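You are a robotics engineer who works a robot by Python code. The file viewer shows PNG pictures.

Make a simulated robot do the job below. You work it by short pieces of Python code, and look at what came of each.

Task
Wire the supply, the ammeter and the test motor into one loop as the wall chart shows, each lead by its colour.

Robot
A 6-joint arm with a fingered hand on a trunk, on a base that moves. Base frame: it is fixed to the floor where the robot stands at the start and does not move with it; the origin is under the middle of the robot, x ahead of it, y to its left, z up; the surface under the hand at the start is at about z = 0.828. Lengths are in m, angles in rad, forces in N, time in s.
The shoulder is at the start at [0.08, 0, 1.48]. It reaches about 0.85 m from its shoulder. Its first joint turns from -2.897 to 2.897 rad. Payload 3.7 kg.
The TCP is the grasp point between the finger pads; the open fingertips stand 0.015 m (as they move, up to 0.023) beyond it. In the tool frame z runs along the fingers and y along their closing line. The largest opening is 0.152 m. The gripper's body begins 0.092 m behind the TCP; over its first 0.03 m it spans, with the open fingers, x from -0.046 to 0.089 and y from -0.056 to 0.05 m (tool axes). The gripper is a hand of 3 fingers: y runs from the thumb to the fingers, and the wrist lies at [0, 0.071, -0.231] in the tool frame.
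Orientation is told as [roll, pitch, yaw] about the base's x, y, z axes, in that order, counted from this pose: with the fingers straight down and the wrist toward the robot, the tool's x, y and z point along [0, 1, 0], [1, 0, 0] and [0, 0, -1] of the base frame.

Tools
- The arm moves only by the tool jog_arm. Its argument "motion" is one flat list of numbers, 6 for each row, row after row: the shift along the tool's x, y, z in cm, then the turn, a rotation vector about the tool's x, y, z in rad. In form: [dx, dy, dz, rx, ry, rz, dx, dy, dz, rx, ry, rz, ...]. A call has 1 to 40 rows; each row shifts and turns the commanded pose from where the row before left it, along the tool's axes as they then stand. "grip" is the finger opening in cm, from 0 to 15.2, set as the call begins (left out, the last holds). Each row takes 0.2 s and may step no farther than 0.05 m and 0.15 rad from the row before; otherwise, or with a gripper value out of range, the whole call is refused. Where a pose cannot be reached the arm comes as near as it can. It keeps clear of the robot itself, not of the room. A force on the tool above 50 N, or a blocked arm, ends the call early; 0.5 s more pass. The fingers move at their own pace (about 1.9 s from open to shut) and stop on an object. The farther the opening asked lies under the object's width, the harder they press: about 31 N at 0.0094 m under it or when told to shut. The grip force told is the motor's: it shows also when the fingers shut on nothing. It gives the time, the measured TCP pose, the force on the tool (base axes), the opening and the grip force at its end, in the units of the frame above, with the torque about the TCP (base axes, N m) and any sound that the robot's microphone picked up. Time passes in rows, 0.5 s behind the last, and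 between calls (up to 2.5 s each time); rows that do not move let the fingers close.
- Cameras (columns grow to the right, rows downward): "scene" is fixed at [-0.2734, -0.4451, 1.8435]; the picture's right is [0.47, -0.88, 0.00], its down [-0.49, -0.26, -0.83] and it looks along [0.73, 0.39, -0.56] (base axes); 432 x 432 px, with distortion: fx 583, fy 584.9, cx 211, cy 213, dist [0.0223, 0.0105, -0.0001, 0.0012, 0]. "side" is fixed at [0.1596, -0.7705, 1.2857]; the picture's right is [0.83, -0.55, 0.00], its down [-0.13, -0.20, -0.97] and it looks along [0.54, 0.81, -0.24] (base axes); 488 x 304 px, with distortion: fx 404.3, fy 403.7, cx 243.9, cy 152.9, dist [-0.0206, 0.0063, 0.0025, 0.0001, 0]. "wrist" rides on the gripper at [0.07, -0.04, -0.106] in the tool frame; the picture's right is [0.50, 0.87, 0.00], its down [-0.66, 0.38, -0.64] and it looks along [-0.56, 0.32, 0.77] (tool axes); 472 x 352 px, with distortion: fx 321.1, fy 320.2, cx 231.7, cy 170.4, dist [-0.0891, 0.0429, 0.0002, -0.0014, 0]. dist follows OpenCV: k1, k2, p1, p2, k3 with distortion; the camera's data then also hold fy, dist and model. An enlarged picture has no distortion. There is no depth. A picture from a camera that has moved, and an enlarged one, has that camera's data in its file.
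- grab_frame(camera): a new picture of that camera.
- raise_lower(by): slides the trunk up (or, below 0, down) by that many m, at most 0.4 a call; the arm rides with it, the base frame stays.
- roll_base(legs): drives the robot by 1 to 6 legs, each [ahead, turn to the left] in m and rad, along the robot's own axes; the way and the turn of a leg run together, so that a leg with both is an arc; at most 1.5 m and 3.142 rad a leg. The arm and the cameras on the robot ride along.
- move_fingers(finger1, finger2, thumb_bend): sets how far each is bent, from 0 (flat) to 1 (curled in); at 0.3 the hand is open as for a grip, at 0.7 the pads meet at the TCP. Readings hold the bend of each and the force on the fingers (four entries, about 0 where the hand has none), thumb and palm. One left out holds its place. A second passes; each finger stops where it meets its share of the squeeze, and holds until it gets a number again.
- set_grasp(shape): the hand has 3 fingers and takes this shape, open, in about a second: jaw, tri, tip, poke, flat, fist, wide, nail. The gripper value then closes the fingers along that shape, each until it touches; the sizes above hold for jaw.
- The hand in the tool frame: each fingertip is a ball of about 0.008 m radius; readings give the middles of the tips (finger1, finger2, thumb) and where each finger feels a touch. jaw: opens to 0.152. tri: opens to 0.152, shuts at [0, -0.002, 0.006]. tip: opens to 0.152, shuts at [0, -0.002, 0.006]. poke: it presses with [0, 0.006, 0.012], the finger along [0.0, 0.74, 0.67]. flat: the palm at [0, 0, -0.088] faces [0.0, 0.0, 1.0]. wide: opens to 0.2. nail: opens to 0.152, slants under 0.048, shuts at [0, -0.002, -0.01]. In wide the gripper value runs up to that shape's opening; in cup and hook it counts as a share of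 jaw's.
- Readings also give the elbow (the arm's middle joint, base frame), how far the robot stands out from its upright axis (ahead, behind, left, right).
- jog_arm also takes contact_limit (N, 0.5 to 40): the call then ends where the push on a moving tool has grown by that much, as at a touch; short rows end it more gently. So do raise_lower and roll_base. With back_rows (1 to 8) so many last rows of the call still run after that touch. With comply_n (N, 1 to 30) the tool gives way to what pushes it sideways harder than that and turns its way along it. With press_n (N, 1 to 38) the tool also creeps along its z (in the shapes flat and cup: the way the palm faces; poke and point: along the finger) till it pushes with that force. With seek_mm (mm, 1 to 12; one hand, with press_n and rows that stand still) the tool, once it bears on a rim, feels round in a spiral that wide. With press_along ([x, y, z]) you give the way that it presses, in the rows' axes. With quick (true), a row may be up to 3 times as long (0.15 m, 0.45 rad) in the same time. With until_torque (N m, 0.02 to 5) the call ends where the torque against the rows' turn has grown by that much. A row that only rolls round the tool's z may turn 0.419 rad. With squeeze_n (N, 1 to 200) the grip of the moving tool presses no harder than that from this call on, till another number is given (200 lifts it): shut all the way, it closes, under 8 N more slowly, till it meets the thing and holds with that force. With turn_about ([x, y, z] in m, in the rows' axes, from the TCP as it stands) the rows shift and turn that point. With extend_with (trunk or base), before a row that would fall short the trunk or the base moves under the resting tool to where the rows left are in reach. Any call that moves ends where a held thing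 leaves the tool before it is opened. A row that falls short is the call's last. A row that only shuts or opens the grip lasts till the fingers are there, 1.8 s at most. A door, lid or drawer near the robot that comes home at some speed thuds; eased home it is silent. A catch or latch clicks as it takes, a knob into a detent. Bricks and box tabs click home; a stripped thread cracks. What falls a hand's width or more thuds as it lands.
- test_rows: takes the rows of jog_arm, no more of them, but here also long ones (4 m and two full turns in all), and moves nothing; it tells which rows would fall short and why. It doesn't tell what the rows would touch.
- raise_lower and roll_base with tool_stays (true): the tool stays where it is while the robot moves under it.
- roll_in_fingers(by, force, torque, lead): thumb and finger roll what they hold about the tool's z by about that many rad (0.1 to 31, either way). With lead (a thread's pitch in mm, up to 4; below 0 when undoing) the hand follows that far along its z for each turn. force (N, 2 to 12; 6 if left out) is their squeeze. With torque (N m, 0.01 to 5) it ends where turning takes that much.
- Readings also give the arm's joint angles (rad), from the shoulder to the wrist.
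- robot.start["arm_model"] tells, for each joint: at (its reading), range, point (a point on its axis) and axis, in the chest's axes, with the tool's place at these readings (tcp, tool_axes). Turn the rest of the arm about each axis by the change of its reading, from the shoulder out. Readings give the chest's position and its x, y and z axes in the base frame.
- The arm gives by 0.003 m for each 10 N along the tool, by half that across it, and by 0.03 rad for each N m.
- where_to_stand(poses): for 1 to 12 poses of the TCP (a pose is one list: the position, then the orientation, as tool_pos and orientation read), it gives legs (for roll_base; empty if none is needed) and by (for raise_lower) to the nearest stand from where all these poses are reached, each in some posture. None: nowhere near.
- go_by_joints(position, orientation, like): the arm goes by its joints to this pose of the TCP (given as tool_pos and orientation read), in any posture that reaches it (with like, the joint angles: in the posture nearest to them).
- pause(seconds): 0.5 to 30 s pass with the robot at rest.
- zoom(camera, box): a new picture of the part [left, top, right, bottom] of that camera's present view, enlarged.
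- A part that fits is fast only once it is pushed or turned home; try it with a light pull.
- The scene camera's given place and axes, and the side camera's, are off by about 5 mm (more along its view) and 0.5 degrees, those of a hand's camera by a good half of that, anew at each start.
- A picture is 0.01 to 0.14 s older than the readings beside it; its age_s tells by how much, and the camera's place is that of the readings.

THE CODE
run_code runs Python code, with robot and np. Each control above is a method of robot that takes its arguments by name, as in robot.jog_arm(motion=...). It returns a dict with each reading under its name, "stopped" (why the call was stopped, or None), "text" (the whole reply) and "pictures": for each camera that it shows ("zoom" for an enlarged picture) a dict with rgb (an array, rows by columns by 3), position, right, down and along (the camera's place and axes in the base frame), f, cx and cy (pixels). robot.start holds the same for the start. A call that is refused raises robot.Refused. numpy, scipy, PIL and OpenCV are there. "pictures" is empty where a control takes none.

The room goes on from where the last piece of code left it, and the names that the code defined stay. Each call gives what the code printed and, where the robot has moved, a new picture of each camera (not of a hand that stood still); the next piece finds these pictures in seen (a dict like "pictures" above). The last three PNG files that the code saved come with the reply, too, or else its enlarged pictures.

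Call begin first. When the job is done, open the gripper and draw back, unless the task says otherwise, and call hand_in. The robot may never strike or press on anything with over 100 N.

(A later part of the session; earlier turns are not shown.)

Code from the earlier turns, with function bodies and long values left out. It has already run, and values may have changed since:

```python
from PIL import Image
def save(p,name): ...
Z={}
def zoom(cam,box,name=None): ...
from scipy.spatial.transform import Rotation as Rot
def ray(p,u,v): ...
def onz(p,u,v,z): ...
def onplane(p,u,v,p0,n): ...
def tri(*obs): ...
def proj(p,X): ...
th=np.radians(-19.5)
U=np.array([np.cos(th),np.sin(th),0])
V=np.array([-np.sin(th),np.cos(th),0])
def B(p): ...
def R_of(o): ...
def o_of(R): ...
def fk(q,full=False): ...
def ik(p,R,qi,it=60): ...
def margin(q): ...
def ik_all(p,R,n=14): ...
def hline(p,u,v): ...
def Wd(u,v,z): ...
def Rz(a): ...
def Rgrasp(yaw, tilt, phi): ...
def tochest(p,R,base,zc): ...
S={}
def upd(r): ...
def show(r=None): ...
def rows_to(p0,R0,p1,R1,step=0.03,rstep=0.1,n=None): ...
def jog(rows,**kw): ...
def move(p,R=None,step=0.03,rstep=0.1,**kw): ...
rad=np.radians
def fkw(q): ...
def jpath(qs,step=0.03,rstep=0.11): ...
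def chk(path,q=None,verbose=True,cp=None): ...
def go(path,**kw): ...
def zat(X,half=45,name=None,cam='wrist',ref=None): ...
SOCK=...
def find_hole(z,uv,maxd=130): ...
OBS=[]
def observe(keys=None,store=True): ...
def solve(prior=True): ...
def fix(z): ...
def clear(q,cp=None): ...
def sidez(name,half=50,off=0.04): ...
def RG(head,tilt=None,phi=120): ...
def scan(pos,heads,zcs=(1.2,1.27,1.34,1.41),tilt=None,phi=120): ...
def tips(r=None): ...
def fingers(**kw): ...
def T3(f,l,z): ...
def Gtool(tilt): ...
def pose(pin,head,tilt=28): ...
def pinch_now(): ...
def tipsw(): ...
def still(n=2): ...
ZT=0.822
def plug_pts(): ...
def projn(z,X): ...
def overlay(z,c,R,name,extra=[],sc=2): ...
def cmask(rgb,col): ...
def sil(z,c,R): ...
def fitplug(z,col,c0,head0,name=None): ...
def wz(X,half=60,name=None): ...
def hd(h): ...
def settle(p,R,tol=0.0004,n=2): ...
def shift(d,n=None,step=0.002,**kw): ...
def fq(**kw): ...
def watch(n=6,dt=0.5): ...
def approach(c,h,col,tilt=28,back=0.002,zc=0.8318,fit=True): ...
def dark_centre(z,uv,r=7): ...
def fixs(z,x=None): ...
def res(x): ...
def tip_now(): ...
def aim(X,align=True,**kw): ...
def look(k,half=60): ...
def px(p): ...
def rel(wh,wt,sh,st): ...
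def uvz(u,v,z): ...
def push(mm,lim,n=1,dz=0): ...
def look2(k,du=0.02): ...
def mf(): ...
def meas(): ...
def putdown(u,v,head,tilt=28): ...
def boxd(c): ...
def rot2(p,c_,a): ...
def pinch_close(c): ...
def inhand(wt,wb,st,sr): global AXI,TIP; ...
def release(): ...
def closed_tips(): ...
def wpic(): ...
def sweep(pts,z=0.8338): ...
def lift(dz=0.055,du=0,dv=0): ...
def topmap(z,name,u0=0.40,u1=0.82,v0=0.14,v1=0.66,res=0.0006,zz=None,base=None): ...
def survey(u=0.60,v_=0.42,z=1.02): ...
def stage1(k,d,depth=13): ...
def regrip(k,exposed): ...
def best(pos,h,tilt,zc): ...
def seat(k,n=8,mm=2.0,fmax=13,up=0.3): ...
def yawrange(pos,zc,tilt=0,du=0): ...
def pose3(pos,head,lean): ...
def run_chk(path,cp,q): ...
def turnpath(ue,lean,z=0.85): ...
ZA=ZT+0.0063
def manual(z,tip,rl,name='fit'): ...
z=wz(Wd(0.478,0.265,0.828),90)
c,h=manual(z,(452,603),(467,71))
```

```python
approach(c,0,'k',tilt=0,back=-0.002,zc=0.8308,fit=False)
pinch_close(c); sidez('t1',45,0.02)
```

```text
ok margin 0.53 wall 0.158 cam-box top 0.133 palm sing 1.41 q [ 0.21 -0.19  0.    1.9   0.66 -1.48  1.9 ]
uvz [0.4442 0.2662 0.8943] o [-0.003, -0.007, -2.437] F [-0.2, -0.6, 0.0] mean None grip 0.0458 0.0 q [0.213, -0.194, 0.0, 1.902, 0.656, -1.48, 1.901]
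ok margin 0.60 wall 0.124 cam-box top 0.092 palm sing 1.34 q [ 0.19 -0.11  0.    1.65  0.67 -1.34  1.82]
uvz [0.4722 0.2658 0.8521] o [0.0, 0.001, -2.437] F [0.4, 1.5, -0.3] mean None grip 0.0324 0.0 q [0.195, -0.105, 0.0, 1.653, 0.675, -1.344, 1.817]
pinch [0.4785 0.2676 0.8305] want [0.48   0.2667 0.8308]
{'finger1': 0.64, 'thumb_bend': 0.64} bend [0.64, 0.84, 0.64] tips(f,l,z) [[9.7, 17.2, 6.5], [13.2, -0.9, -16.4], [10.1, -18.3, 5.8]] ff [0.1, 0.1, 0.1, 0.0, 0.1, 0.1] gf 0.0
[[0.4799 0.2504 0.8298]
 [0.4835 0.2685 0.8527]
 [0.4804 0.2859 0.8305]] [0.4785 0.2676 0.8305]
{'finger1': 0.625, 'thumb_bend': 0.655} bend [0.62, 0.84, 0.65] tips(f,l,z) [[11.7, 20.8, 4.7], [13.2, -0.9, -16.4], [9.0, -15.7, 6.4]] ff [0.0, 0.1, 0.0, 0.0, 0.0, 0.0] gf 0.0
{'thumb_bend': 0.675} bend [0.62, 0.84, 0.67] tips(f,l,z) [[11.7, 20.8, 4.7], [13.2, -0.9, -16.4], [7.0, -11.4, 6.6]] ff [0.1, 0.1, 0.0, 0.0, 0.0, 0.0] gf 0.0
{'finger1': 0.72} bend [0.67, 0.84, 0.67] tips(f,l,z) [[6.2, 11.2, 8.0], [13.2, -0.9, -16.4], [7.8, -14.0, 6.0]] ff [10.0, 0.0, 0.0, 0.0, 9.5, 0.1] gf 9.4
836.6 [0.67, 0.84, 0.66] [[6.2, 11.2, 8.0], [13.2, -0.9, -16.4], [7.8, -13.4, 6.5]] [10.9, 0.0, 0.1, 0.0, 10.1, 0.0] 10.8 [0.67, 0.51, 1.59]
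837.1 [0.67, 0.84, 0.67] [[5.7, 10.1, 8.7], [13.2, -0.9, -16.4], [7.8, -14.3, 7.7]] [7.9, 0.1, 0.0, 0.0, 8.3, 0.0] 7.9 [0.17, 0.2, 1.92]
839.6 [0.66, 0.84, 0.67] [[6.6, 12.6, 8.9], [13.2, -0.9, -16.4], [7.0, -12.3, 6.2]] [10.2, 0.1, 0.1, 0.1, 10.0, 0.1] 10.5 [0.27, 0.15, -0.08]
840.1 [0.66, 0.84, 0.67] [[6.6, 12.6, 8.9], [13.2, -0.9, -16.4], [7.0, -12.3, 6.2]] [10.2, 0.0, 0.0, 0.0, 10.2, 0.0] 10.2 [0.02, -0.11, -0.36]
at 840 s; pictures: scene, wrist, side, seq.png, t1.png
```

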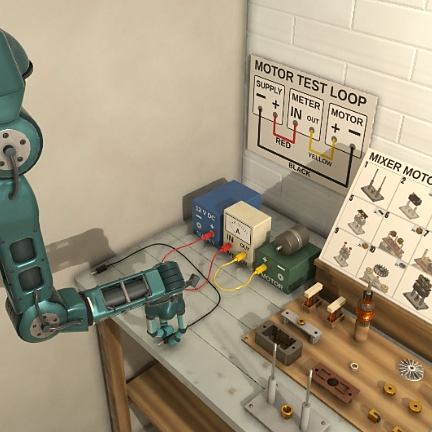

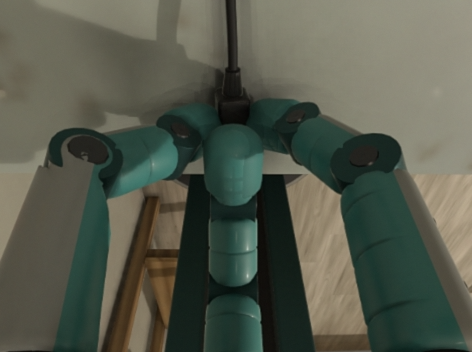

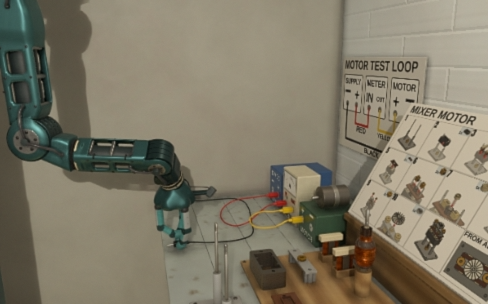

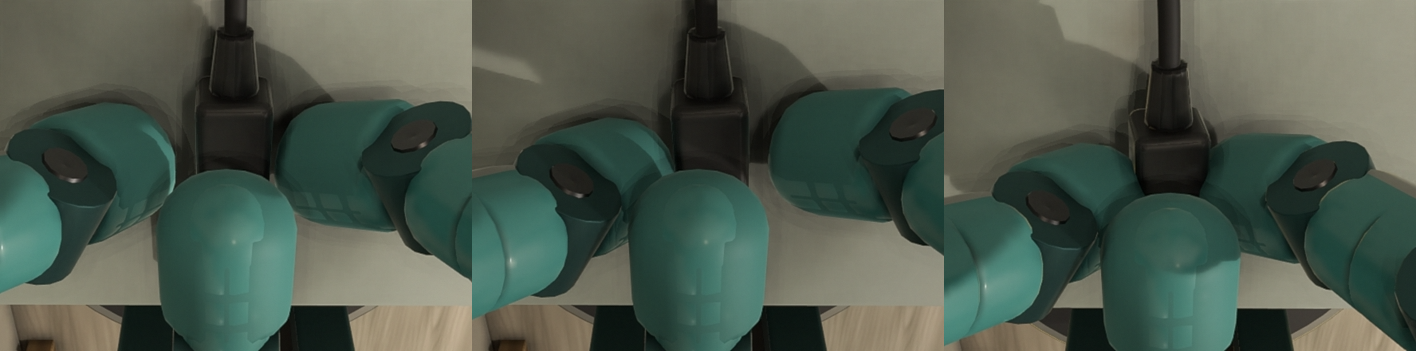

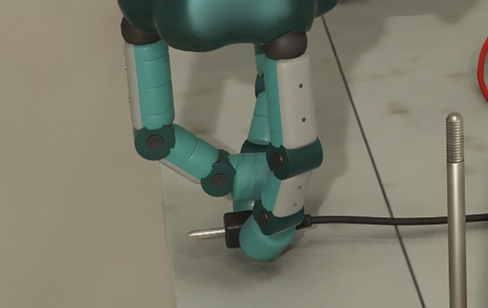

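```python
ue=0.58; L_=28; zt=0.85
TP=[pose3(Wd(0.478,0.265,zt),1,8),pose3(Wd(0.49,0.235,zt),40,L_),pose3(Wd(0.53,0.21,zt),80,L_),pose3(Wd(0.56,0.205,zt),120,L_),pose3(Wd(ue,0.205,zt),155,L_),pose3(Wd(ue,0.21,zt),185,20)]
chk(TP)
rows=[];p0,R0=S['p'],S['R']
for p,R in TP: rows+=rows_to(p0,R0,p,R,0.05,0.14); p0,R0=p,R
print(len(rows)); t=robot.test_rows(motion=[float(x) for x in np.array(rows[:40]).ravel()])['text']; print(t)
if 'every row' in t:
    ims=[]
    for p,R in TP:
        r=move(p,R,step=0.008,rstep=0.06); show(); ims.append(zoom('side',[150,160,290,270])['rgb'])
        if r['stopped']: break
    while len(ims)%3: ims.append(ims[0]*0)
    Image.fromarray(np.vstack([np.hstack(ims[i:i+3]) for i in range(0,len(ims),3)])).save('seq.png')
```

```text
ok margin 0.22 wall 0.054 palm-box top 0.078 palm sing 1.26 q [-0.05  0.18  0.    1.33 -0.62 -1.55 -0.94]
27
every row is in reach
fingertips at the last pose, as now bent (base frame): [[0.623, 0.017, 0.846], [0.606, 0.009, 0.869], [0.616, -0.006, 0.85]]
uvz [0.4688 0.2654 0.8547] o [0.119, 0.069, -2.411] F [-0.4, 0.5, -0.4] mean None grip 0.0093 10.1 q [0.23, -0.197, 0.0, 1.724, 0.74, -1.26, 1.665]
uvz [0.4821 0.2306 0.8531] o [0.48, -0.086, -1.754] F [1.0, -0.3, 0.2] mean None grip 0.0093 10.3 q [0.431, -0.199, 0.0, 1.663, 0.75, -1.518, 0.73]
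uvz [0.5265 0.2016 0.8534] o [0.333, -0.366, -1.099] F [0.4, 0.3, -0.4] mean None grip 0.0093 9.7 q [0.34, 0.014, 0.0, 1.525, 0.384, -1.752, 0.279]
uvz [0.56   0.1983 0.858 ] o [0.001, -0.484, -0.349] F [0.3, 0.0, -0.1] mean None grip 0.0093 10.6 q [0.171, 0.124, 0.0, 1.436, -0.035, -1.773, -0.164]
uvz [0.5856 0.1998 0.8573] o [-0.303, -0.395, 0.338] F [-0.9, 0.1, -0.2] mean None grip 0.0093 10.2 q [0.038, 0.147, 0.0, 1.381, -0.389, -1.618, -0.552]
uvz [0.5845 0.2116 0.8597] o [-0.316, -0.148, 0.814] F [-0.2, 1.0, -0.1] mean None grip 0.0093 9.7 q [-0.054, 0.175, 0.0, 1.34, -0.618, -1.553, -0.939]
at 855 s; pictures: scene, wrist, side, seq.png
```

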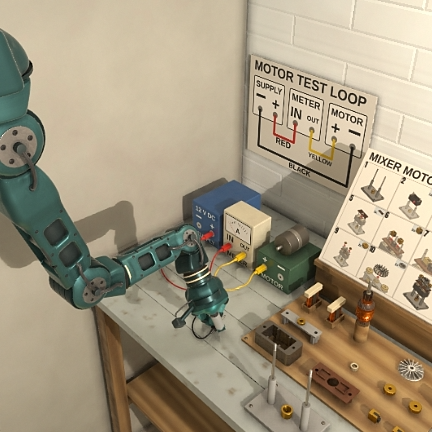

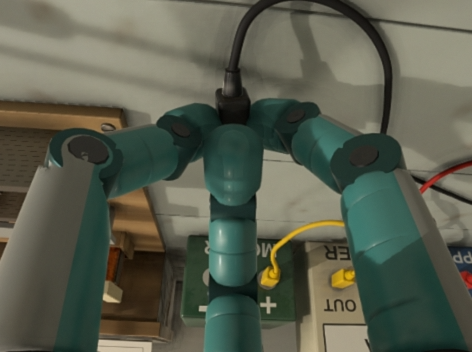

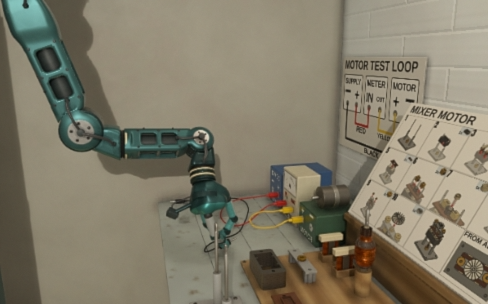

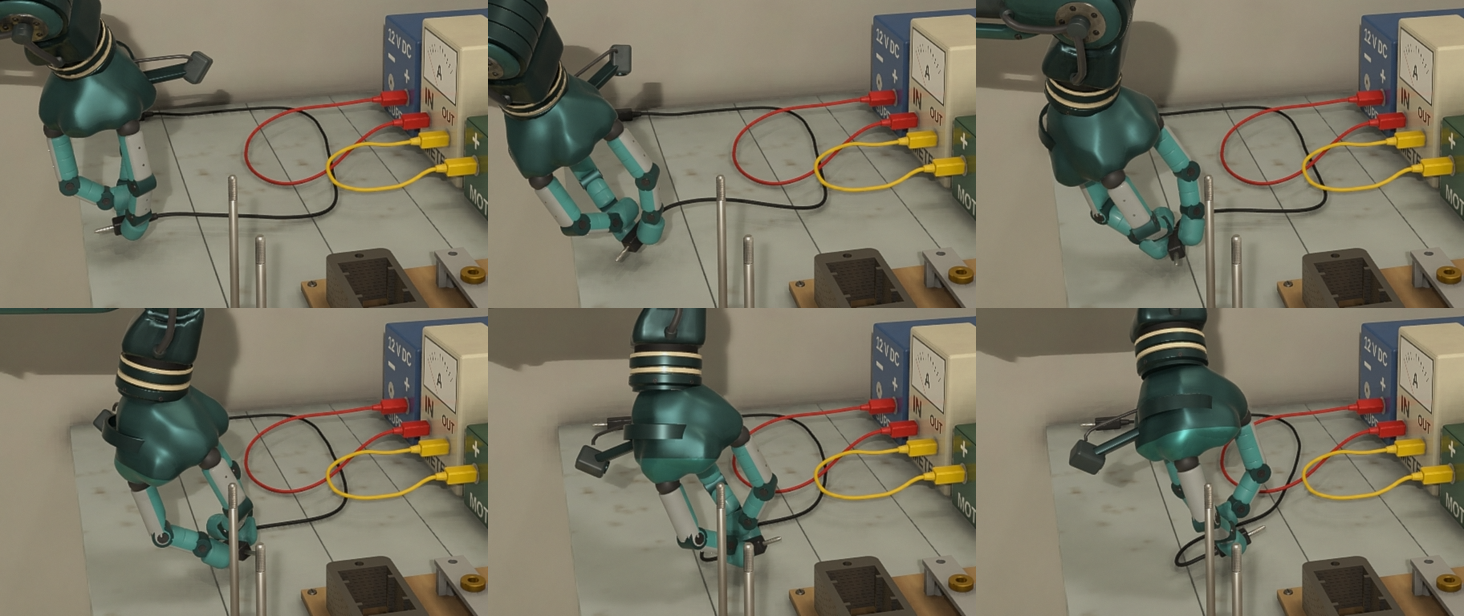

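```python
print(S['p'], B(S['p']), S['q'])
print(B(pinch_now()))
print(SOCK)
r=robot.grab_frame(camera='scene')
from PIL import Image
z=robot.zoom(camera='scene',box=[60,100,400,400])
Image.fromarray(z['pictures']['zoom']['rgb']).save('a.png')
```

```text
[0.6216 0.0044 0.8597] [0.5845 0.2116 0.8597] [-0.054  0.175  0.     1.34  -0.618 -1.553 -0.939]
[0.5787 0.211  0.8514]
{'sm': array([0.9374, 0.2285, 0.8655]), 'sp': array([0.9187, 0.1757, 0.8656]), 'mi': array([0.894 , 0.1061, 0.8658]), 'mo': array([0.8754, 0.0534, 0.866 ]), 'Mp': array([ 0.8508, -0.0163,  0.8664]), 'Mm': array([ 0.8322, -0.0689,  0.8667])}
at 855 s; pictures: a.png
```

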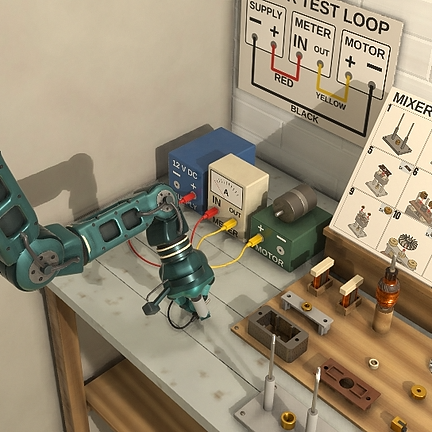

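```python
P=pose3(Wd(0.58,0.21,0.833),185,14)
print(P)
```

```text
(array([0.6233, 0.0028, 0.8406]), array([[-0.6879,  0.6891,  0.228 ],
       [ 0.6919,  0.7174, -0.0808],
       [-0.2193,  0.1022, -0.9703]]))
at 855 s; pictures: none, as the robot has not moved
```

```python
print(chk([pose3(Wd(0.58,0.21,0.84),185,14),P]))
r=move(*pose3(Wd(0.58,0.21,0.842),185,14),step=0.003,rstep=0.03,contact_limit=3); print(r['stopped'],B(pinch_now()),mf())
r=move(*P,step=0.001,rstep=0.03,contact_limit=2); print(r['stopped'],B(pinch_now()),mf())
print(tipsw())
a=zat(pinch_now(),70); b=zat(pinch_now(),50,cam='side')
Image.fromarray(a['rgb']).save('a.png'); Image.fromarray(b['rgb']).save('b.png')
```

```text
ok margin 0.43 wall 0.043 palm-box top 0.077 palm sing 1.55 q [-0.05  0.27  0.    1.14 -0.62 -1.55 -0.95]
(np.True_, array([-0.0499,  0.2732,  0.    ,  1.142 , -0.6154, -1.5531, -0.947 ]))
pinch [0.5795 0.2099 0.8421] F [-0.1  0.4  0. ] ff [10.1, 0.0, 0.1, 0.0, 10.1, 0.1] [[6.6, 12.6, 8.9], [6.1, -10.6, 6.4]]
None [0.5797 0.21   0.8418] [-0.0764  0.3655  0.04  ]
STOPPED: stopped in row 10: the force on the tool changed by as much as was asked; the commanded pose now lies on the row's line, as far along as the tool got
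pinch [0.5819 0.2099 0.8341] F [-0.1  0.3 -0. ] ff [10.9, 0.0, 0.0, 0.0, 10.8, 0.0] [[6.9, 11.6, 7.8], [6.6, -11.7, 5.8]]
stopped in row 10: the force on the tool changed by as much as was asked; the commanded pose now lies on the row's line, as far along as the tool got [0.582  0.2098 0.8343] [-0.1068  0.3016 -0.02  ]
[[0.5828 0.2216 0.8322]
 [0.5719 0.2086 0.8545]
 [0.5845 0.1985 0.8347]]
at 860 s; pictures: scene, wrist, side, a.png, b.png
```

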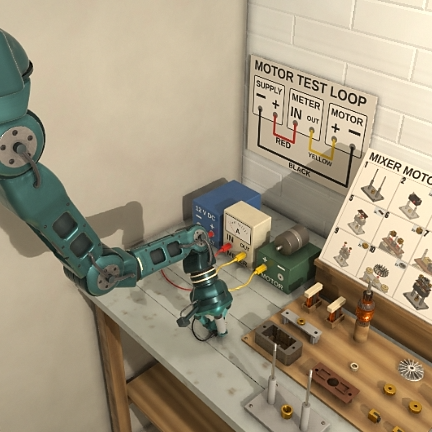

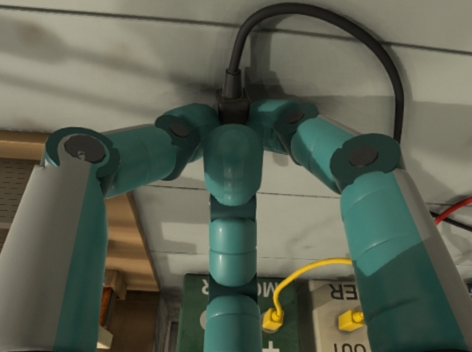

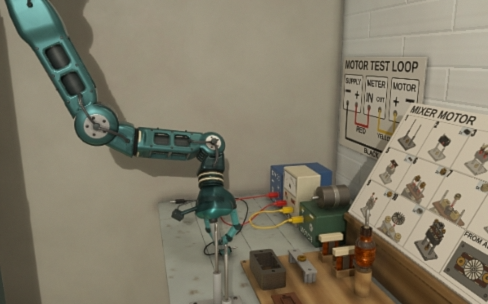

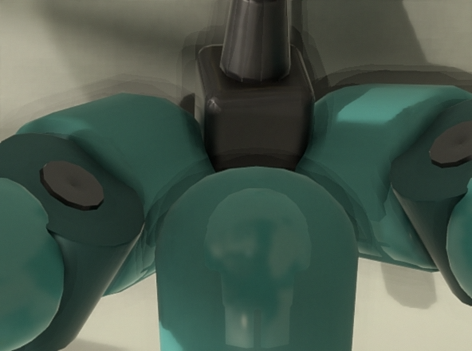

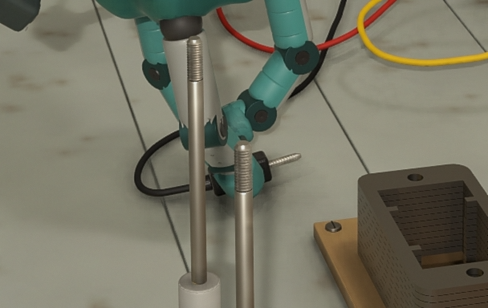

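```python
fingers(finger1=0.63); fingers(thumb_bend=0.63); watch(1)
b=zat(pinch_now(),50,cam='side'); Image.fromarray(b['rgb']).save('b.png')
a=zat(pinch_now(),70); Image.fromarray(a['rgb']).save('a.png')
print(tipsw())
```

```text
{'finger1': 0.63} bend [0.63, 0.84, 0.67] tips(f,l,z) [[10.0, 17.5, 8.4], [13.2, -0.9, -16.4], [8.1, -13.1, 6.6]] ff [0.4, 0.0, 0.0, 0.0, 0.4, 0.0] gf 0.3
{'thumb_bend': 0.63} bend [0.63, 0.84, 0.63] tips(f,l,z) [[11.0, 17.6, 6.6], [13.2, -0.9, -16.4], [11.7, -19.1, 6.7]] ff [0.0, 0.0, 0.0, 0.1, 0.1, 0.1] gf 0.0
863.3 [0.63, 0.84, 0.63] [[11.0, 17.6, 6.6], [13.2, -0.9, -16.4], [11.7, -19.1, 6.7]] [0.1, 0.0, 0.1, 0.0, 0.1, 0.0] 0.1 [-0.17, 0.19, 0.65]
[[0.5781 0.2272 0.8324]
 [0.572  0.2086 0.8546]
 [0.5806 0.1906 0.8329]]
at 863 s; pictures: scene, wrist, side, b.png, a.png
```

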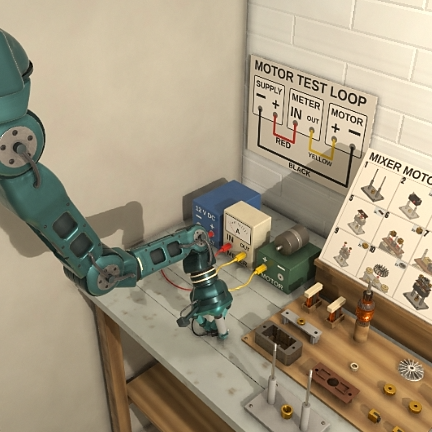

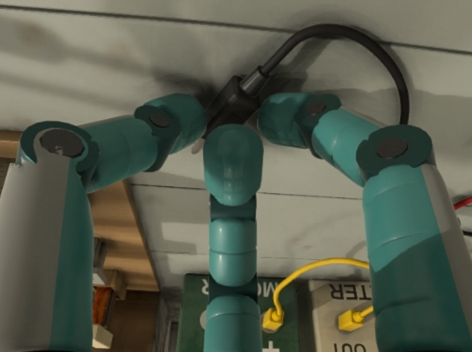

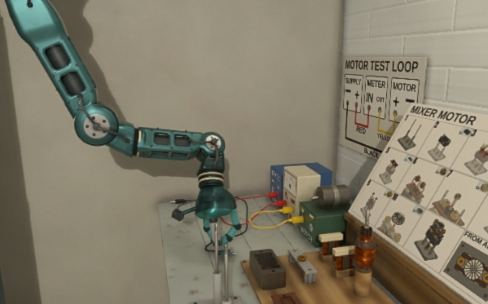

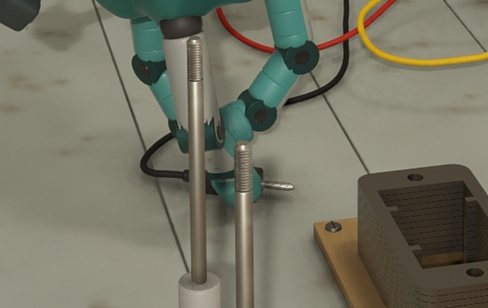

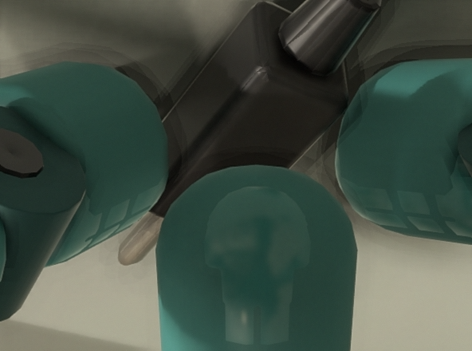

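```python
r=move(*pose3(Wd(.58,.21,.85),185,14),step=0.003,contact_limit=3)
go([pose3(Wd(.58,.21,.868),185,28),pose3(Wd(.59,.22,.872),120,28),pose3(Wd(.59,.22,.88),60,28)],step=0.01,rstep=0.1)
print(S['cp'])
```

```text
ok margin 0.17 wall 0.061 palm-box top 0.094 cam sing 1.49 q [ 0.31  0.13  0.    1.47  0.59 -1.69  0.63]
uvz [0.5846 0.2116 0.8836] o [0.428, -0.237, -1.441] F [-0.2, -0.9, 0.5] mean None grip 0.0223 0.1 q [0.309, 0.131, 0.0, 1.463, 0.588, -1.688, 0.635]
[0.1802 0.2057 1.466 ]
at 871 s; pictures: scene, wrist, side
```

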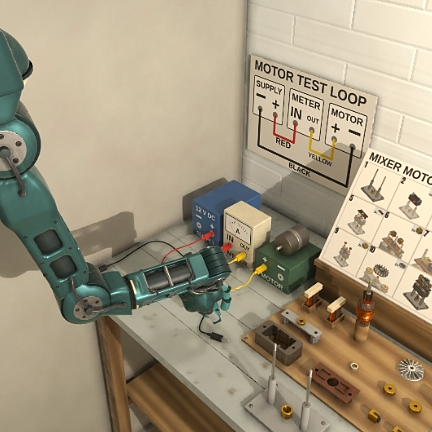

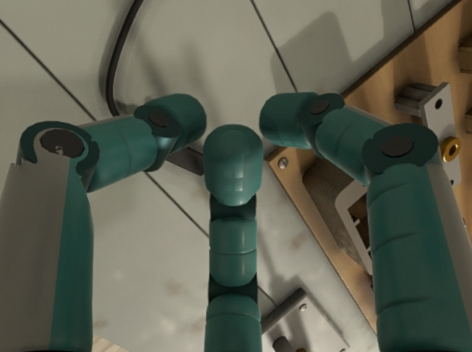

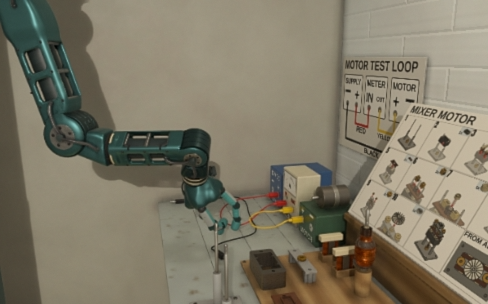

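```python
r=robot.raise_lower(by=-0.10,tool_stays=True); upd(r); show()
go([pose(Wd(.56,.225,.895),0,28)],step=0.01)
robot.move_fingers(finger1=0.5,thumb_bend=0.5,finger2=0.5); upd(robot.pause(seconds=0.5))
z=wz(Wd(0.585,0.21,0.829),90); overlay(z,None,None,'fit')
```

```text
uvz [0.584  0.2121 0.8846] o [0.426, -0.237, -1.437] F [1.2, 0.7, 0.2] mean None grip 0.0223 0.0 q [0.309, 0.15, 0.0, 1.812, 0.648, -1.99, 0.852]
ok margin 0.05 wall 0.081 palm-box top 0.111 palm sing 1.38 q [ 0.38 -0.14  0.    2.06  0.88 -1.38  1.63]
uvz [0.5495 0.2258 0.8943] o [0.43, 0.246, -2.381] F [0.1, -0.4, -0.3] mean None grip 0.0223 0.1 q [0.387, -0.138, 0.0, 2.049, 0.89, -1.382, 1.62]
at 878 s; pictures: scene, wrist, side, fit.png
```

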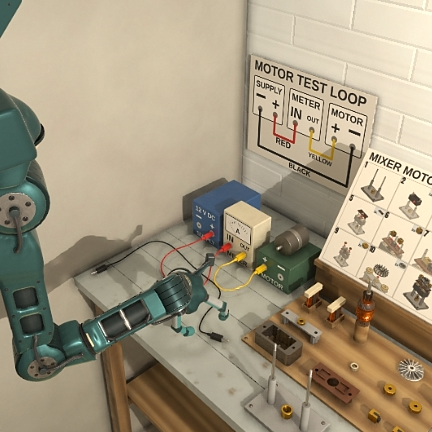

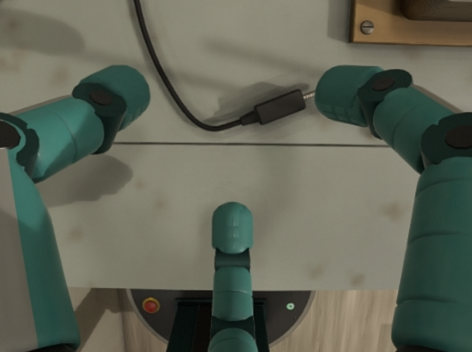

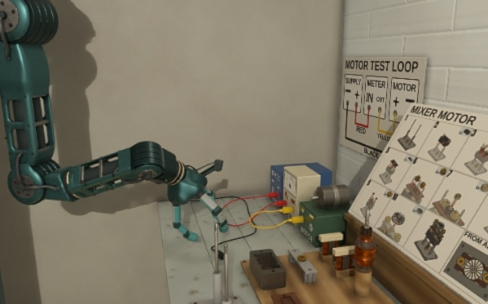

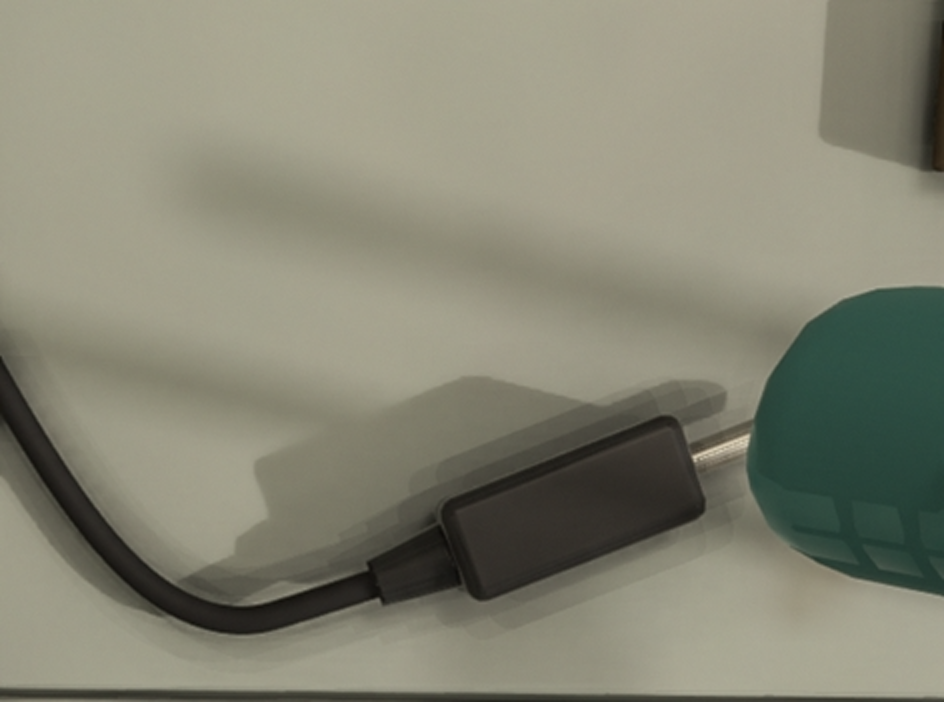

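```python
Fp=onz(z,*px((697,463)),ZA); E=onz(z,*px((376,582)),ZA); d=Fp-E; print(B(Fp),B(E),np.linalg.norm(d),np.degrees(np.arctan2(d@V,d@U)))
c=Fp-0.015*d/np.linalg.norm(d); h=np.degrees(np.arctan2(d@V,d@U)); print(B(c),h)
print([ (j['range']) for j in robot.start['arm_model']['joints']] if 'joints' in robot.start['arm_model'] else robot.start['arm_model'])
g=c.copy(); g[2]=0.8313
for tilt in (28,20,10,0):
    for zc in (1.25,1.3,1.36,1.42,1.47):
        print(tilt,zc,[yawrange(g,zc,tilt,du) for du in (0,-0.05,-0.1)])
```

```text
[0.5724 0.1825 0.8283] [0.5579 0.2205 0.8283] 0.04061861063066562 -69.1433391689888
[0.567  0.1965 0.8283] -69.1433391689888
{'at': [0.48887, 1.31737, 0.0, 0.07941, -0.34016, -2.0101, -0.53651], 'range': [[-2.86234, 2.86234], [-1.15192, 2.16421], [0.0, 0.0], [0.03491, 2.56563], [-2.86234, 2.86234], [-2.00713, 0.95993], [-3.00197, 3.00197]], 'point': [[0.0799, 0.0002, 0.0983], [0.0799, 0.0002, 0.0001], [0.1674, -0.0464, -0.0256], [0.3794, -0.1591, -0.0515], [0.4469, -0.195, -0.1006], [0.6016, -0.2773, -0.1313], [0.5567, -0.2774, -0.185]], 'axis': [[0.0, -0.0001, -1.0], [-0.4696, -0.8829, 0.0001], [0.0, 0.0, 0.0], [-0.4696, -0.8829, 0.0001], [0.8696, -0.4625, -0.173], [-0.3917, -0.8594, 0.3287], [-0.6419, -0.0007, -0.7668]], 'slides': [False, False, False, False, False, False, False], 'tcp': [0.5312, -0.2775, -0.362], 'tool_axes': [[-0.0003, 1.0, -0.0007], [1.0, 0.0003, 0.0011], [0.0011, -0.0007, -1.0]]}
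28 1.25 [[-50, 25], [-50, 30], [-50, 35]]
28 1.3 [[-50, 30], [-50, 35], [-50, 45]]
28 1.36 [[-45, 35], [-45, 45], [-45, 55]]
28 1.42 [[-45, 55], [-45, 55], [-45, 40]]
28 1.47 [[-40, 50], [-40, 35], [-40, 20]]
20 1.25 [[-55, 15], [-55, 25], [-55, 30]]
20 1.3 [[-50, 25], [-50, 30], [-50, 40]]
20 1.36 [[-50, 35], [-50, 45], [-50, 60]]
20 1.42 [[-50, 55], [-50, 60], [-50, 40]]
20 1.47 [[-50, 60], [-50, 40], [-45, 20]]
10 1.25 [[-55, 10], [-55, 15], [-55, 25]]
10 1.3 [[-55, 20], [-55, 25], [-55, 35]]
10 1.36 [[-55, 30], [-55, 40], [-55, 60]]
10 1.42 [[-55, 55], [-55, 65], [-55, 40]]
10 1.47 [[-55, 70], [-55, 40], [-55, 15]]
0 1.25 [[None, None], [-55, 5], [-55, 20]]
0 1.3 [[-55, 10], [-55, 20], [-55, 35]]
0 1.36 [[-55, 30], [-55, 40], [-55, 60]]
0 1.42 [[-60, 55], [-55, 70], [-55, 25]]
0 1.47 [[-60, 85], [-60, 35], None]
at 878 s; pictures: none, as the robot has not moved
```

```python
H=-47
g=c.copy(); g[2]=0.8313
L=hd(H+90)
g0=g-0.005*L-0.001*hd(H)
for zc in (1.28,1.31,1.34):
    cp=np.r_[S['cp'][:2],zc]
    q0,ok=ik(S['cR'].T@(pose(Wd(.58,.225,.885),0)[0]-cp),S['cR'].T@pose(Wd(.58,.225,.885),0)[1],S['q'])
    print(zc,ok,margin(q0)); chk([pose(g0+[0,0,0.04],H),pose(g0,H),pose(g0+[0,0,0.02]+0.015*L,H),pose(Wd(0.66,0.213,0.86),0),pose(Wd(0.738,0.213,0.8715),0),pose(Wd(0.785,0.213,0.8665),0)],q=q0,cp=cp)
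```

```text
1.28 True 0.3320590078357064
IK fails at [0.5808 0.1304 0.8869] [ 0.3753  0.3924  0.      0.5498  2.8623 -0.3437  1.9746]
1.31 False 0.0
IK fails at [ 0.6328 -0.0166  0.9462] [ 0.2788  0.2428  0.      0.3225  2.8623 -0.6269  1.8012]
1.34 False 0.0
IK fails at [0.5866 0.1141 0.9137] [ 0.3879 -0.5552  0.      1.0391  2.8623 -0.769   1.5673]
at 878 s; pictures: none, as the robot has not moved
```

```python
import types
used=set()
for k_,f in list(globals().items()):
    if isinstance(f,types.FunctionType) and f.__globals__ is globals():
        def names(co):
            s=set(co.co_names)
            for c_ in co.co_consts:
                if isinstance(c_,types.CodeType): s|=names(c_)
            return s
        used|={n for n in names(f.__code__) if n in globals() and not callable(globals()[n]) and not isinstance(globals()[n],types.ModuleType)}
print(sorted(used))
```

```text
['A1', 'A2', 'AX', 'AXI', 'CAL', 'CAM', 'EF', 'EL', 'EZ', 'JI', 'OBS', 'PCT', 'PM', 'PT', 'R0t', 'RCT', 'RD', 'RNG', 'S', 'SCAL', 'SOCK', 'T', 'TILT', 'TIP', 'U', 'V', 'VW', 'W', 'Z', 'ZA', 'ZT', 'c', 'c_', 'q0', 'robot', 'rs', 'sdz', 'shape', 'so', 'tcp0', 'th']
at 878 s; pictures: none, as the robot has not moved
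```

```python
q0=np.array(robot.start['arm_model']['at'])
pp,RR=fk(S['q']); print(S['cp']+S['cR']@pp-S['p'])
for zc_ in (1.28,1.31,1.34):
    cp_=np.r_[S['cp'][:2],zc_]
    qq,ok=ik(S['cR'].T@(pose(Wd(.58,.225,.885),0)[0]-cp_),S['cR'].T@pose(Wd(.58,.225,.885),0)[1],S['q'])
    print(zc_,ok,margin(qq)); chk([pose(g0+[0,0,0.04],H),pose(g0,H),pose(g0+[0,0,0.02]+0.015*L,H),pose(Wd(0.66,0.213,0.86),0),pose(Wd(0.738,0.213,0.8715),0),pose(Wd(0.785,0.213,0.8665),0)],q=qq,cp=cp_)
print(OBS)
```

```text
8, -0.3386]), 'along': array([ 0.2608, -0.2159, -0.9409]), 'f': 1612.5, 'cx': 904.0, 'cy': 317.0, 'age_s': 0.025}, 'uv': array([308.1594, 142.2232]), 'p': array([0.7911, 0.07  , 0.9702]), 'R': array([[ 0.0185, -0.7428,  0.6693],
       [-0.6597, -0.5121, -0.55  ],
       [ 0.7513, -0.4314, -0.4995]]), 'view': 3}, {'k': 'mo', 'z': {'position': array([0.7515, 0.1043, 1.0947]), 'right': array([-0.6328, -0.7743,  0.0022]), 'down': array([-0.7291,  0.5948, -0.3386]), 'along': array([ 0.2608, -0.2159, -0.9409]), 'f': 1645.5, 'cx': 576.4, 'cy': 424.5, 'age_s': 0.025}, 'uv': array([321.9133, 138.3728]), 'p': array([0.7911, 0.07  , 0.9702]), 'R': array([[ 0.0185, -0.7428,  0.6693],
       [-0.6597, -0.5121, -0.55  ],
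       [ 0.7513, -0.4314, -0.4995]]), 'view': 3}, {'k': 'Mp', 'z': {'position': array([0.7515, 0.1043, 1.0947]), 'right': array([-0.6328, -0.7743,  0.0022]), 'down': array([-0.7291,  0.5948, -0.3386]), 'along': array([ 0.2608, -0.2159, -0.9409]), 'f': 1643.4, 'cx': 156.1, 'cy': 553.1, 'age_s': 0.025}, 'uv': array([341.1725, 133.1303]), 'p': array([0.7911, 0.07  , 0.9702]), 'R': array([[ 0.0185, -0.7428,  0.6693],
       [-0.6597, -0.5121, -0.55  ],
       [ 0.7513, -0.4314, -0.4995]]), 'view': 3}, {'k': 'Mm', 'z': {'position': array([0.7515, 0.1043, 1.0947]), 'right': array([-0.6328, -0.7743,  0.0022]), 'down': array([-0.7291,  0.5948, -0.3386]), 'along': array([ 0.2608, -0.2159, -0.9409]), 'f': 1608.5, 'cx': -139.4, 'cy': 640.3, 'age_s': 0.025}, 'uv': array([348.4912, 135.307 ]), 'p': array([0.7911, 0.07  , 0.9702]), 'R': array([[ 0.0185, -0.7428,  0.6693],
       [-0.6597, -0.5121, -0.55  ],
       [ 0.7513, -0.4314, -0.4995]]), 'view': 3}, {'k': 'mi', 'z': {'position': array([0.7703, 0.0678, 1.1056]), 'right': array([-0.6258, -0.6959, -0.3521]), 'down': array([-0.7425,  0.6698, -0.0041]), 'along': array([ 0.2387,  0.2589, -0.9359]), 'f': 1639.2, 'cx': 420.6, 'cy': 568.2, 'age_s': 0.045}, 'uv': array([298.0909, 155.8434]), 'p': array([0.8067, 0.0967, 0.9793]), 'R': array([[ 0.0469, -0.7483,  0.6617],
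       [-0.9369, -0.2627, -0.2306],
       [ 0.3464, -0.6092, -0.7134]]), 'view': 4}, {'k': 'mo', 'z': {'position': array([0.7703, 0.0678, 1.1056]), 'right': array([-0.6258, -0.6959, -0.3521]), 'down': array([-0.7425,  0.6698, -0.0041]), 'along': array([ 0.2387,  0.2589, -0.9359]), 'f': 1616.6, 'cx': 125.8, 'cy': 723.0, 'age_s': 0.045}, 'uv': array([317.0557, 145.5082]), 'p': array([0.8067, 0.0967, 0.9793]), 'R': array([[ 0.0469, -0.7483,  0.6617],
       [-0.9369, -0.2627, -0.2306],
       [ 0.3464, -0.6092, -0.7134]]), 'view': 4}, {'k': 'sp', 'z': {'position': array([0.7464, 0.1343, 1.0859]), 'right': array([-0.2378, -0.9596,  0.1504]), 'down': array([-0.9473,  0.1948, -0.2544]), 'along': array([ 0.2148, -0.2029, -0.9554]), 'f': 1556.2, 'cx': 1044.6, 'cy': 827.7, 'age_s': 0.034}, 'uv': array([295.5902, 163.6237]), 'p': array([0.7798, 0.1029, 0.9604]), 'R': array([[ 0.3895, -0.5002,  0.7734],
       [-0.4974, -0.821 , -0.2805],
       [ 0.7752, -0.2754, -0.5685]]), 'view': 5}, {'k': 'mi', 'z': {'position': array([0.7464, 0.1343, 1.0859]), 'right': array([-0.2378, -0.9596,  0.1504]), 'down': array([-0.9473,  0.1948, -0.2544]), 'along': array([ 0.2148, -0.2029, -0.9554]), 'f': 1592.6, 'cx': 594.0, 'cy': 763.0, 'age_s': 0.034}, 'uv': array([325.0776, 172.7929]), 'p': array([0.7798, 0.1029, 0.9604]), 'R': array([[ 0.3895, -0.5002,  0.7734],
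       [-0.4974, -0.821 , -0.2805],
       [ 0.7752, -0.2754, -0.5685]]), 'view': 5}, {'k': 'mo', 'z': {'position': array([0.7464, 0.1343, 1.0859]), 'right': array([-0.2378, -0.9596,  0.1504]), 'down': array([-0.9473,  0.1948, -0.2544]), 'along': array([ 0.2148, -0.2029, -0.9554]), 'f': 1624.7, 'cx': 244.1, 'cy': 714.8, 'age_s': 0.034}, 'uv': array([330.0493, 177.3916]), 'p': array([0.7798, 0.1029, 0.9604]), 'R': array([[ 0.3895, -0.5002,  0.7734],
       [-0.4974, -0.821 , -0.2805],
       [ 0.7752, -0.2754, -0.5685]]), 'view': 5}, {'k': 'Mp', 'z': {'position': array([0.7464, 0.1343, 1.0859]), 'right': array([-0.2378, -0.9596,  0.1504]), 'down': array([-0.9473,  0.1948, -0.2544]), 'along': array([ 0.2148, -0.2029, -0.9554]), 'f': 1604.5, 'cx': -174.2, 'cy': 634.3, 'age_s': 0.034}, 'uv': array([352.4869, 183.0204]), 'p': array([0.7798, 0.1029, 0.9604]), 'R': array([[ 0.3895, -0.5002,  0.7734],
       [-0.4974, -0.821 , -0.2805],
       [ 0.7752, -0.2754, -0.5685]]), 'view': 5}, {'k': 'Mp', 'z': {'position': array([0.7283, 0.1305, 1.0534]), 'right': array([ 0.2031, -0.7512,  0.628 ]), 'down': array([-0.9576, -0.2862, -0.0327]), 'along': array([ 0.2043, -0.5947, -0.7775]), 'f': 1626.8, 'cx': 218.2, 'cy': 694.4, 'age_s': 0.023}, 'uv': array([333.0699, 249.4336]), 'p': array([0.761 , 0.0521, 0.9494]), 'R': array([[ 0.623 , -0.1265,  0.7719],
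       [ 0.1436, -0.9516, -0.2719],
       [ 0.7689,  0.2802, -0.5747]]), 'view': 6}, {'k': 'Mm', 'z': {'position': array([0.7283, 0.1305, 1.0534]), 'right': array([ 0.2031, -0.7512,  0.628 ]), 'down': array([-0.9576, -0.2862, -0.0327]), 'along': array([ 0.2043, -0.5947, -0.7775]), 'f': 1647.5, 'cx': 15.7, 'cy': 460.9, 'age_s': 0.023}, 'uv': array([327.3289, 245.9801]), 'p': array([0.761 , 0.0521, 0.9494]), 'R': array([[ 0.623 , -0.1265,  0.7719],
       [ 0.1436, -0.9516, -0.2719],
       [ 0.7689,  0.2802, -0.5747]]), 'view': 6}, {'k': 'mo', 'z': {'position': array([0.6622, 0.1335, 1.0019]), 'right': array([0.5753, 0.0002, 0.818 ]), 'down': array([-0.5207, -0.7711,  0.3664]), 'along': array([ 0.6308, -0.6368, -0.4435]), 'f': 1594.6, 'cx': 197.7, 'cy': 870.6, 'age_s': 0.046}, 'uv': array([264.7555, 223.9083]), 'p': array([0.7499, 0.0522, 0.9397]), 'R': array([[ 0.2791,  0.4999,  0.8199],
       [ 0.8657, -0.5005,  0.0105],
       [ 0.4156,  0.7068, -0.5724]]), 'view': 7}, {'k': 'Mp', 'z': {'position': array([0.6622, 0.1335, 1.0019]), 'right': array([0.5753, 0.0002, 0.818 ]), 'down': array([-0.5207, -0.7711,  0.3664]), 'along': array([ 0.6308, -0.6368, -0.4435]), 'f': 1653.9, 'cx': 280.9, 'cy': 487.0, 'age_s': 0.046}, 'uv': array([255.9165, 290.4896]), 'p': array([0.7499, 0.0522, 0.9397]), 'R': array([[ 0.2791,  0.4999,  0.8199],
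       [ 0.8657, -0.5005,  0.0105],
       [ 0.4156,  0.7068, -0.5724]]), 'view': 7}, {'k': 'Mm', 'z': {'position': array([0.6622, 0.1335, 1.0019]), 'right': array([0.5753, 0.0002, 0.818 ]), 'down': array([-0.5207, -0.7711,  0.3664]), 'along': array([ 0.6308, -0.6368, -0.4435]), 'f': 1671.1, 'cx': 339.1, 'cy': 185.3, 'age_s': 0.046}, 'uv': array([253.9529, 287.6988]), 'p': array([0.7499, 0.0522, 0.9397]), 'R': array([[ 0.2791,  0.4999,  0.8199],
       [ 0.8657, -0.5005,  0.0105],
       [ 0.4156,  0.7068, -0.5724]]), 'view': 7}, {'k': 'mo', 'z': {'position': array([0.6819, 0.2168, 0.9675]), 'right': array([0.6318, 0.3096, 0.7106]), 'down': array([-0.5134, -0.5198,  0.6828]), 'along': array([ 0.5808, -0.7962, -0.1695]), 'f': 1602.5, 'cx': 233.7, 'cy': 831.8, 'age_s': 0.017}, 'uv': array([234.465 , 303.9777]), 'p': array([0.7611, 0.1128, 0.9391]), 'R': array([[ 0.3338,  0.5397,  0.7729],
       [ 0.9427, -0.1891, -0.275 ],
       [-0.0023,  0.8203, -0.5719]]), 'view': 8}, {'k': 'Mp', 'z': {'position': array([0.6819, 0.2168, 0.9675]), 'right': array([0.6318, 0.3096, 0.7106]), 'down': array([-0.5134, -0.5198,  0.6828]), 'along': array([ 0.5808, -0.7962, -0.1695]), 'f': 1647.5, 'cx': 436.8, 'cy': 491.8, 'age_s': 0.017}, 'uv': array([231.6833, 292.5738]), 'p': array([0.7611, 0.1128, 0.9391]), 'R': array([[ 0.3338,  0.5397,  0.7729],
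       [ 0.9427, -0.1891, -0.275 ],
       [-0.0023,  0.8203, -0.5719]]), 'view': 8}, {'k': 'Mm', 'z': {'position': array([0.6819, 0.2168, 0.9675]), 'right': array([0.6318, 0.3096, 0.7106]), 'down': array([-0.5134, -0.5198,  0.6828]), 'along': array([ 0.5808, -0.7962, -0.1695]), 'f': 1660.3, 'cx': 563.0, 'cy': 279.8, 'age_s': 0.017}, 'uv': array([233.2606, 283.9381]), 'p': array([0.7611, 0.1128, 0.9391]), 'R': array([[ 0.3338,  0.5397,  0.7729],
       [ 0.9427, -0.1891, -0.275 ],
       [-0.0023,  0.8203, -0.5719]]), 'view': 8}]
at 878 s; pictures: none, as the robot has not moved
```

```python
pp,RR=fk(S['q']); print(S['cp']+S['cR']@pp-S['p'])
for zc_ in (1.28,1.31,1.34):
    cp_=np.r_[S['cp'][:2],zc_]
    qq,ok=ik(S['cR'].T@(pose(Wd(.58,.225,.885),0)[0]-cp_),S['cR'].T@pose(Wd(.58,.225,.885),0)[1],S['q'])
    print(zc_,ok,margin(qq)); chk([pose(g0+[0,0,0.04],H),pose(g0,H),pose(g0+[0,0,0.02]+0.015*L,H),pose(Wd(0.66,0.213,0.86),0),pose(Wd(0.738,0.213,0.8715),0),pose(Wd(0.785,0.213,0.8665),0)],q=qq,cp=cp_)
print(S['cp'])
```

```text
[ 0.0008 -0.0013  0.0013]
1.28 True 0.3320590078357064
ok margin 0.19 wall 0.026 cam-box top 0.058 palm sing 1.01 q [ 0.23  0.54  0.    1.36  0.81 -1.25  1.71]
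1.31 True 0.411220950125458
ok margin 0.16 wall 0.026 cam-box top 0.058 palm sing 0.89 q [ 0.23  0.52  0.    1.27  0.83 -1.18  1.63]
1.34 True 0.49882325002061423
ok margin 0.13 wall 0.026 cam-box top 0.058 palm sing 0.78 q [ 0.23  0.52  0.    1.16  0.87 -1.11  1.54]
[0.1816 0.2051 1.3698]
at 878 s; pictures: none, as the robot has not moved
```

```python
go([pose(Wd(.585,.22,.885),-10,28)],step=0.01)
r=robot.raise_lower(by=-0.075,tool_stays=True); upd(r); show()
H=-52; L=hd(H+90); g0=g-0.004*L-0.001*hd(H)
go([pose(g0+[0,0,0.04]-0.015*hd(H),H)],step=0.01)
robot.move_fingers(finger1=0.56,thumb_bend=0.56,finger2=0.6); upd(robot.pause(seconds=0.5))
z=wz(c,90); overlay(z,None,None,'fit')
```

```text
ok margin 0.54 wall 0.093 palm-box top 0.112 palm sing 1.16 q [ 0.28 -0.12  0.    2.    0.74 -1.16  1.79]
uvz [0.5753 0.2207 0.8862] o [0.434, 0.234, -2.557] F [-0.7, -1.1, 0.0] mean None grip 0.0648 0.0 q [0.274, -0.117, 0.0, 2.004, 0.733, -1.168, 1.794]
uvz [0.575  0.2208 0.8875] o [0.437, 0.237, -2.557] F [0.8, 0.4, -0.8] mean None grip 0.0648 0.1 q [0.278, -0.038, 0.0, 2.236, 0.677, -1.405, 2.0]
ok margin 0.05 wall 0.095 palm-box top 0.098 palm sing 1.14 q [-0.14 -0.12  0.    2.26 -0.31 -1.16  2.95]
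uvz [0.549  0.2154 0.8719] o [0.432, 0.239, 2.994] F [0.4, -0.1, -0.9] mean None grip 0.0648 0.1 q [-0.14, -0.119, 0.0, 2.255, -0.312, -1.162, 2.953]
at 884 s; pictures: scene, wrist, side, fit.png
```

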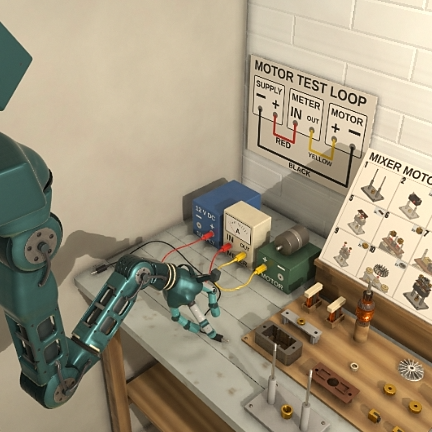

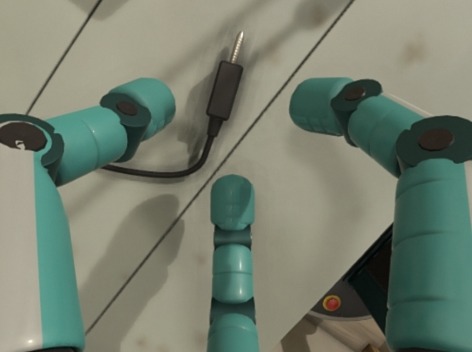

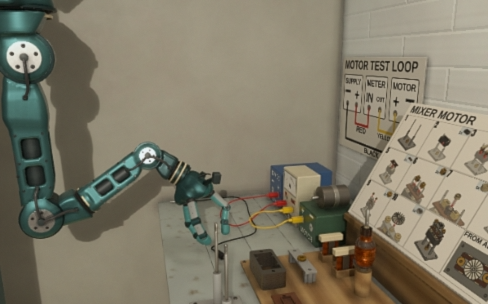

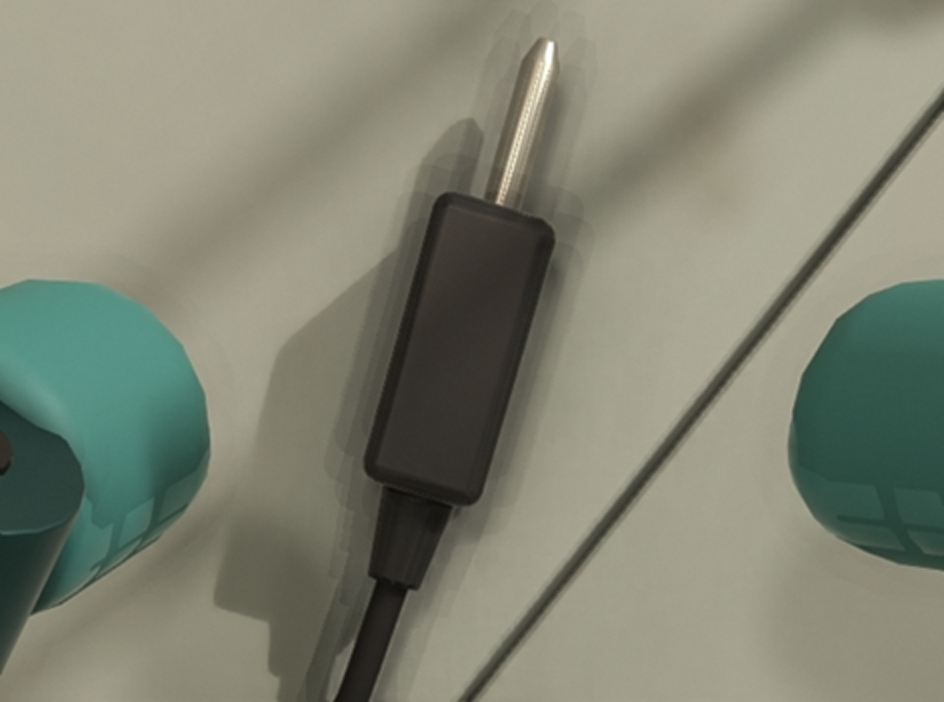

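```python
c,h=manual(z,(547,38),(394,584))
robot.move_fingers(finger1=0.59,thumb_bend=0.605,finger2=0.845); upd(robot.pause(seconds=0.5))
g=c-0.002*hd(h)-0.002*L; g[2]=0.8313
go([pose(g+[0,0,0.015],H)],step=0.006)
r=move(*pose(g,H),step=0.002,contact_limit=3.0); print(r['stopped'],'pinch',B(pinch_now()),'want',B(g))
fingers(finger1=0.61,thumb_bend=0.645); print(tipsw())
a=zat(c,100); Image.fromarray(a['rgb']).save('a.png')
```

```text
[0.5677 0.1987 0.8283] head -67.9 len 0.0573
ok margin 0.05 wall 0.079 palm-box top 0.073 palm sing 1.06 q [-0.1  -0.12  0.    2.15 -0.29 -1.06  2.95]
uvz [0.5573 0.2079 0.847 ] o [0.432, 0.237, 2.994] F [0.2, 0.2, -0.4] mean None grip 0.0342 0.1 q [-0.099, -0.124, 0.0, 2.155, -0.291, -1.052, 2.95]
None pinch [0.5675 0.1973 0.8322] want [0.5654 0.1994 0.8313]
{'finger1': 0.61, 'thumb_bend': 0.645} bend [0.61, 0.84, 0.65] tips(f,l,z) [[12.0, 21.5, 5.8], [12.6, 0.2, -16.2], [9.6, -16.3, 5.8]] ff [0.0, 0.0, 0.1, 0.1, 0.0, 0.1] gf 0.1
[[0.5525 0.1816 0.834 ]
 [0.5632 0.2024 0.8537]
 [0.581  0.2065 0.8329]]
at 890 s; pictures: scene, wrist, side, fit.png, a.png
```

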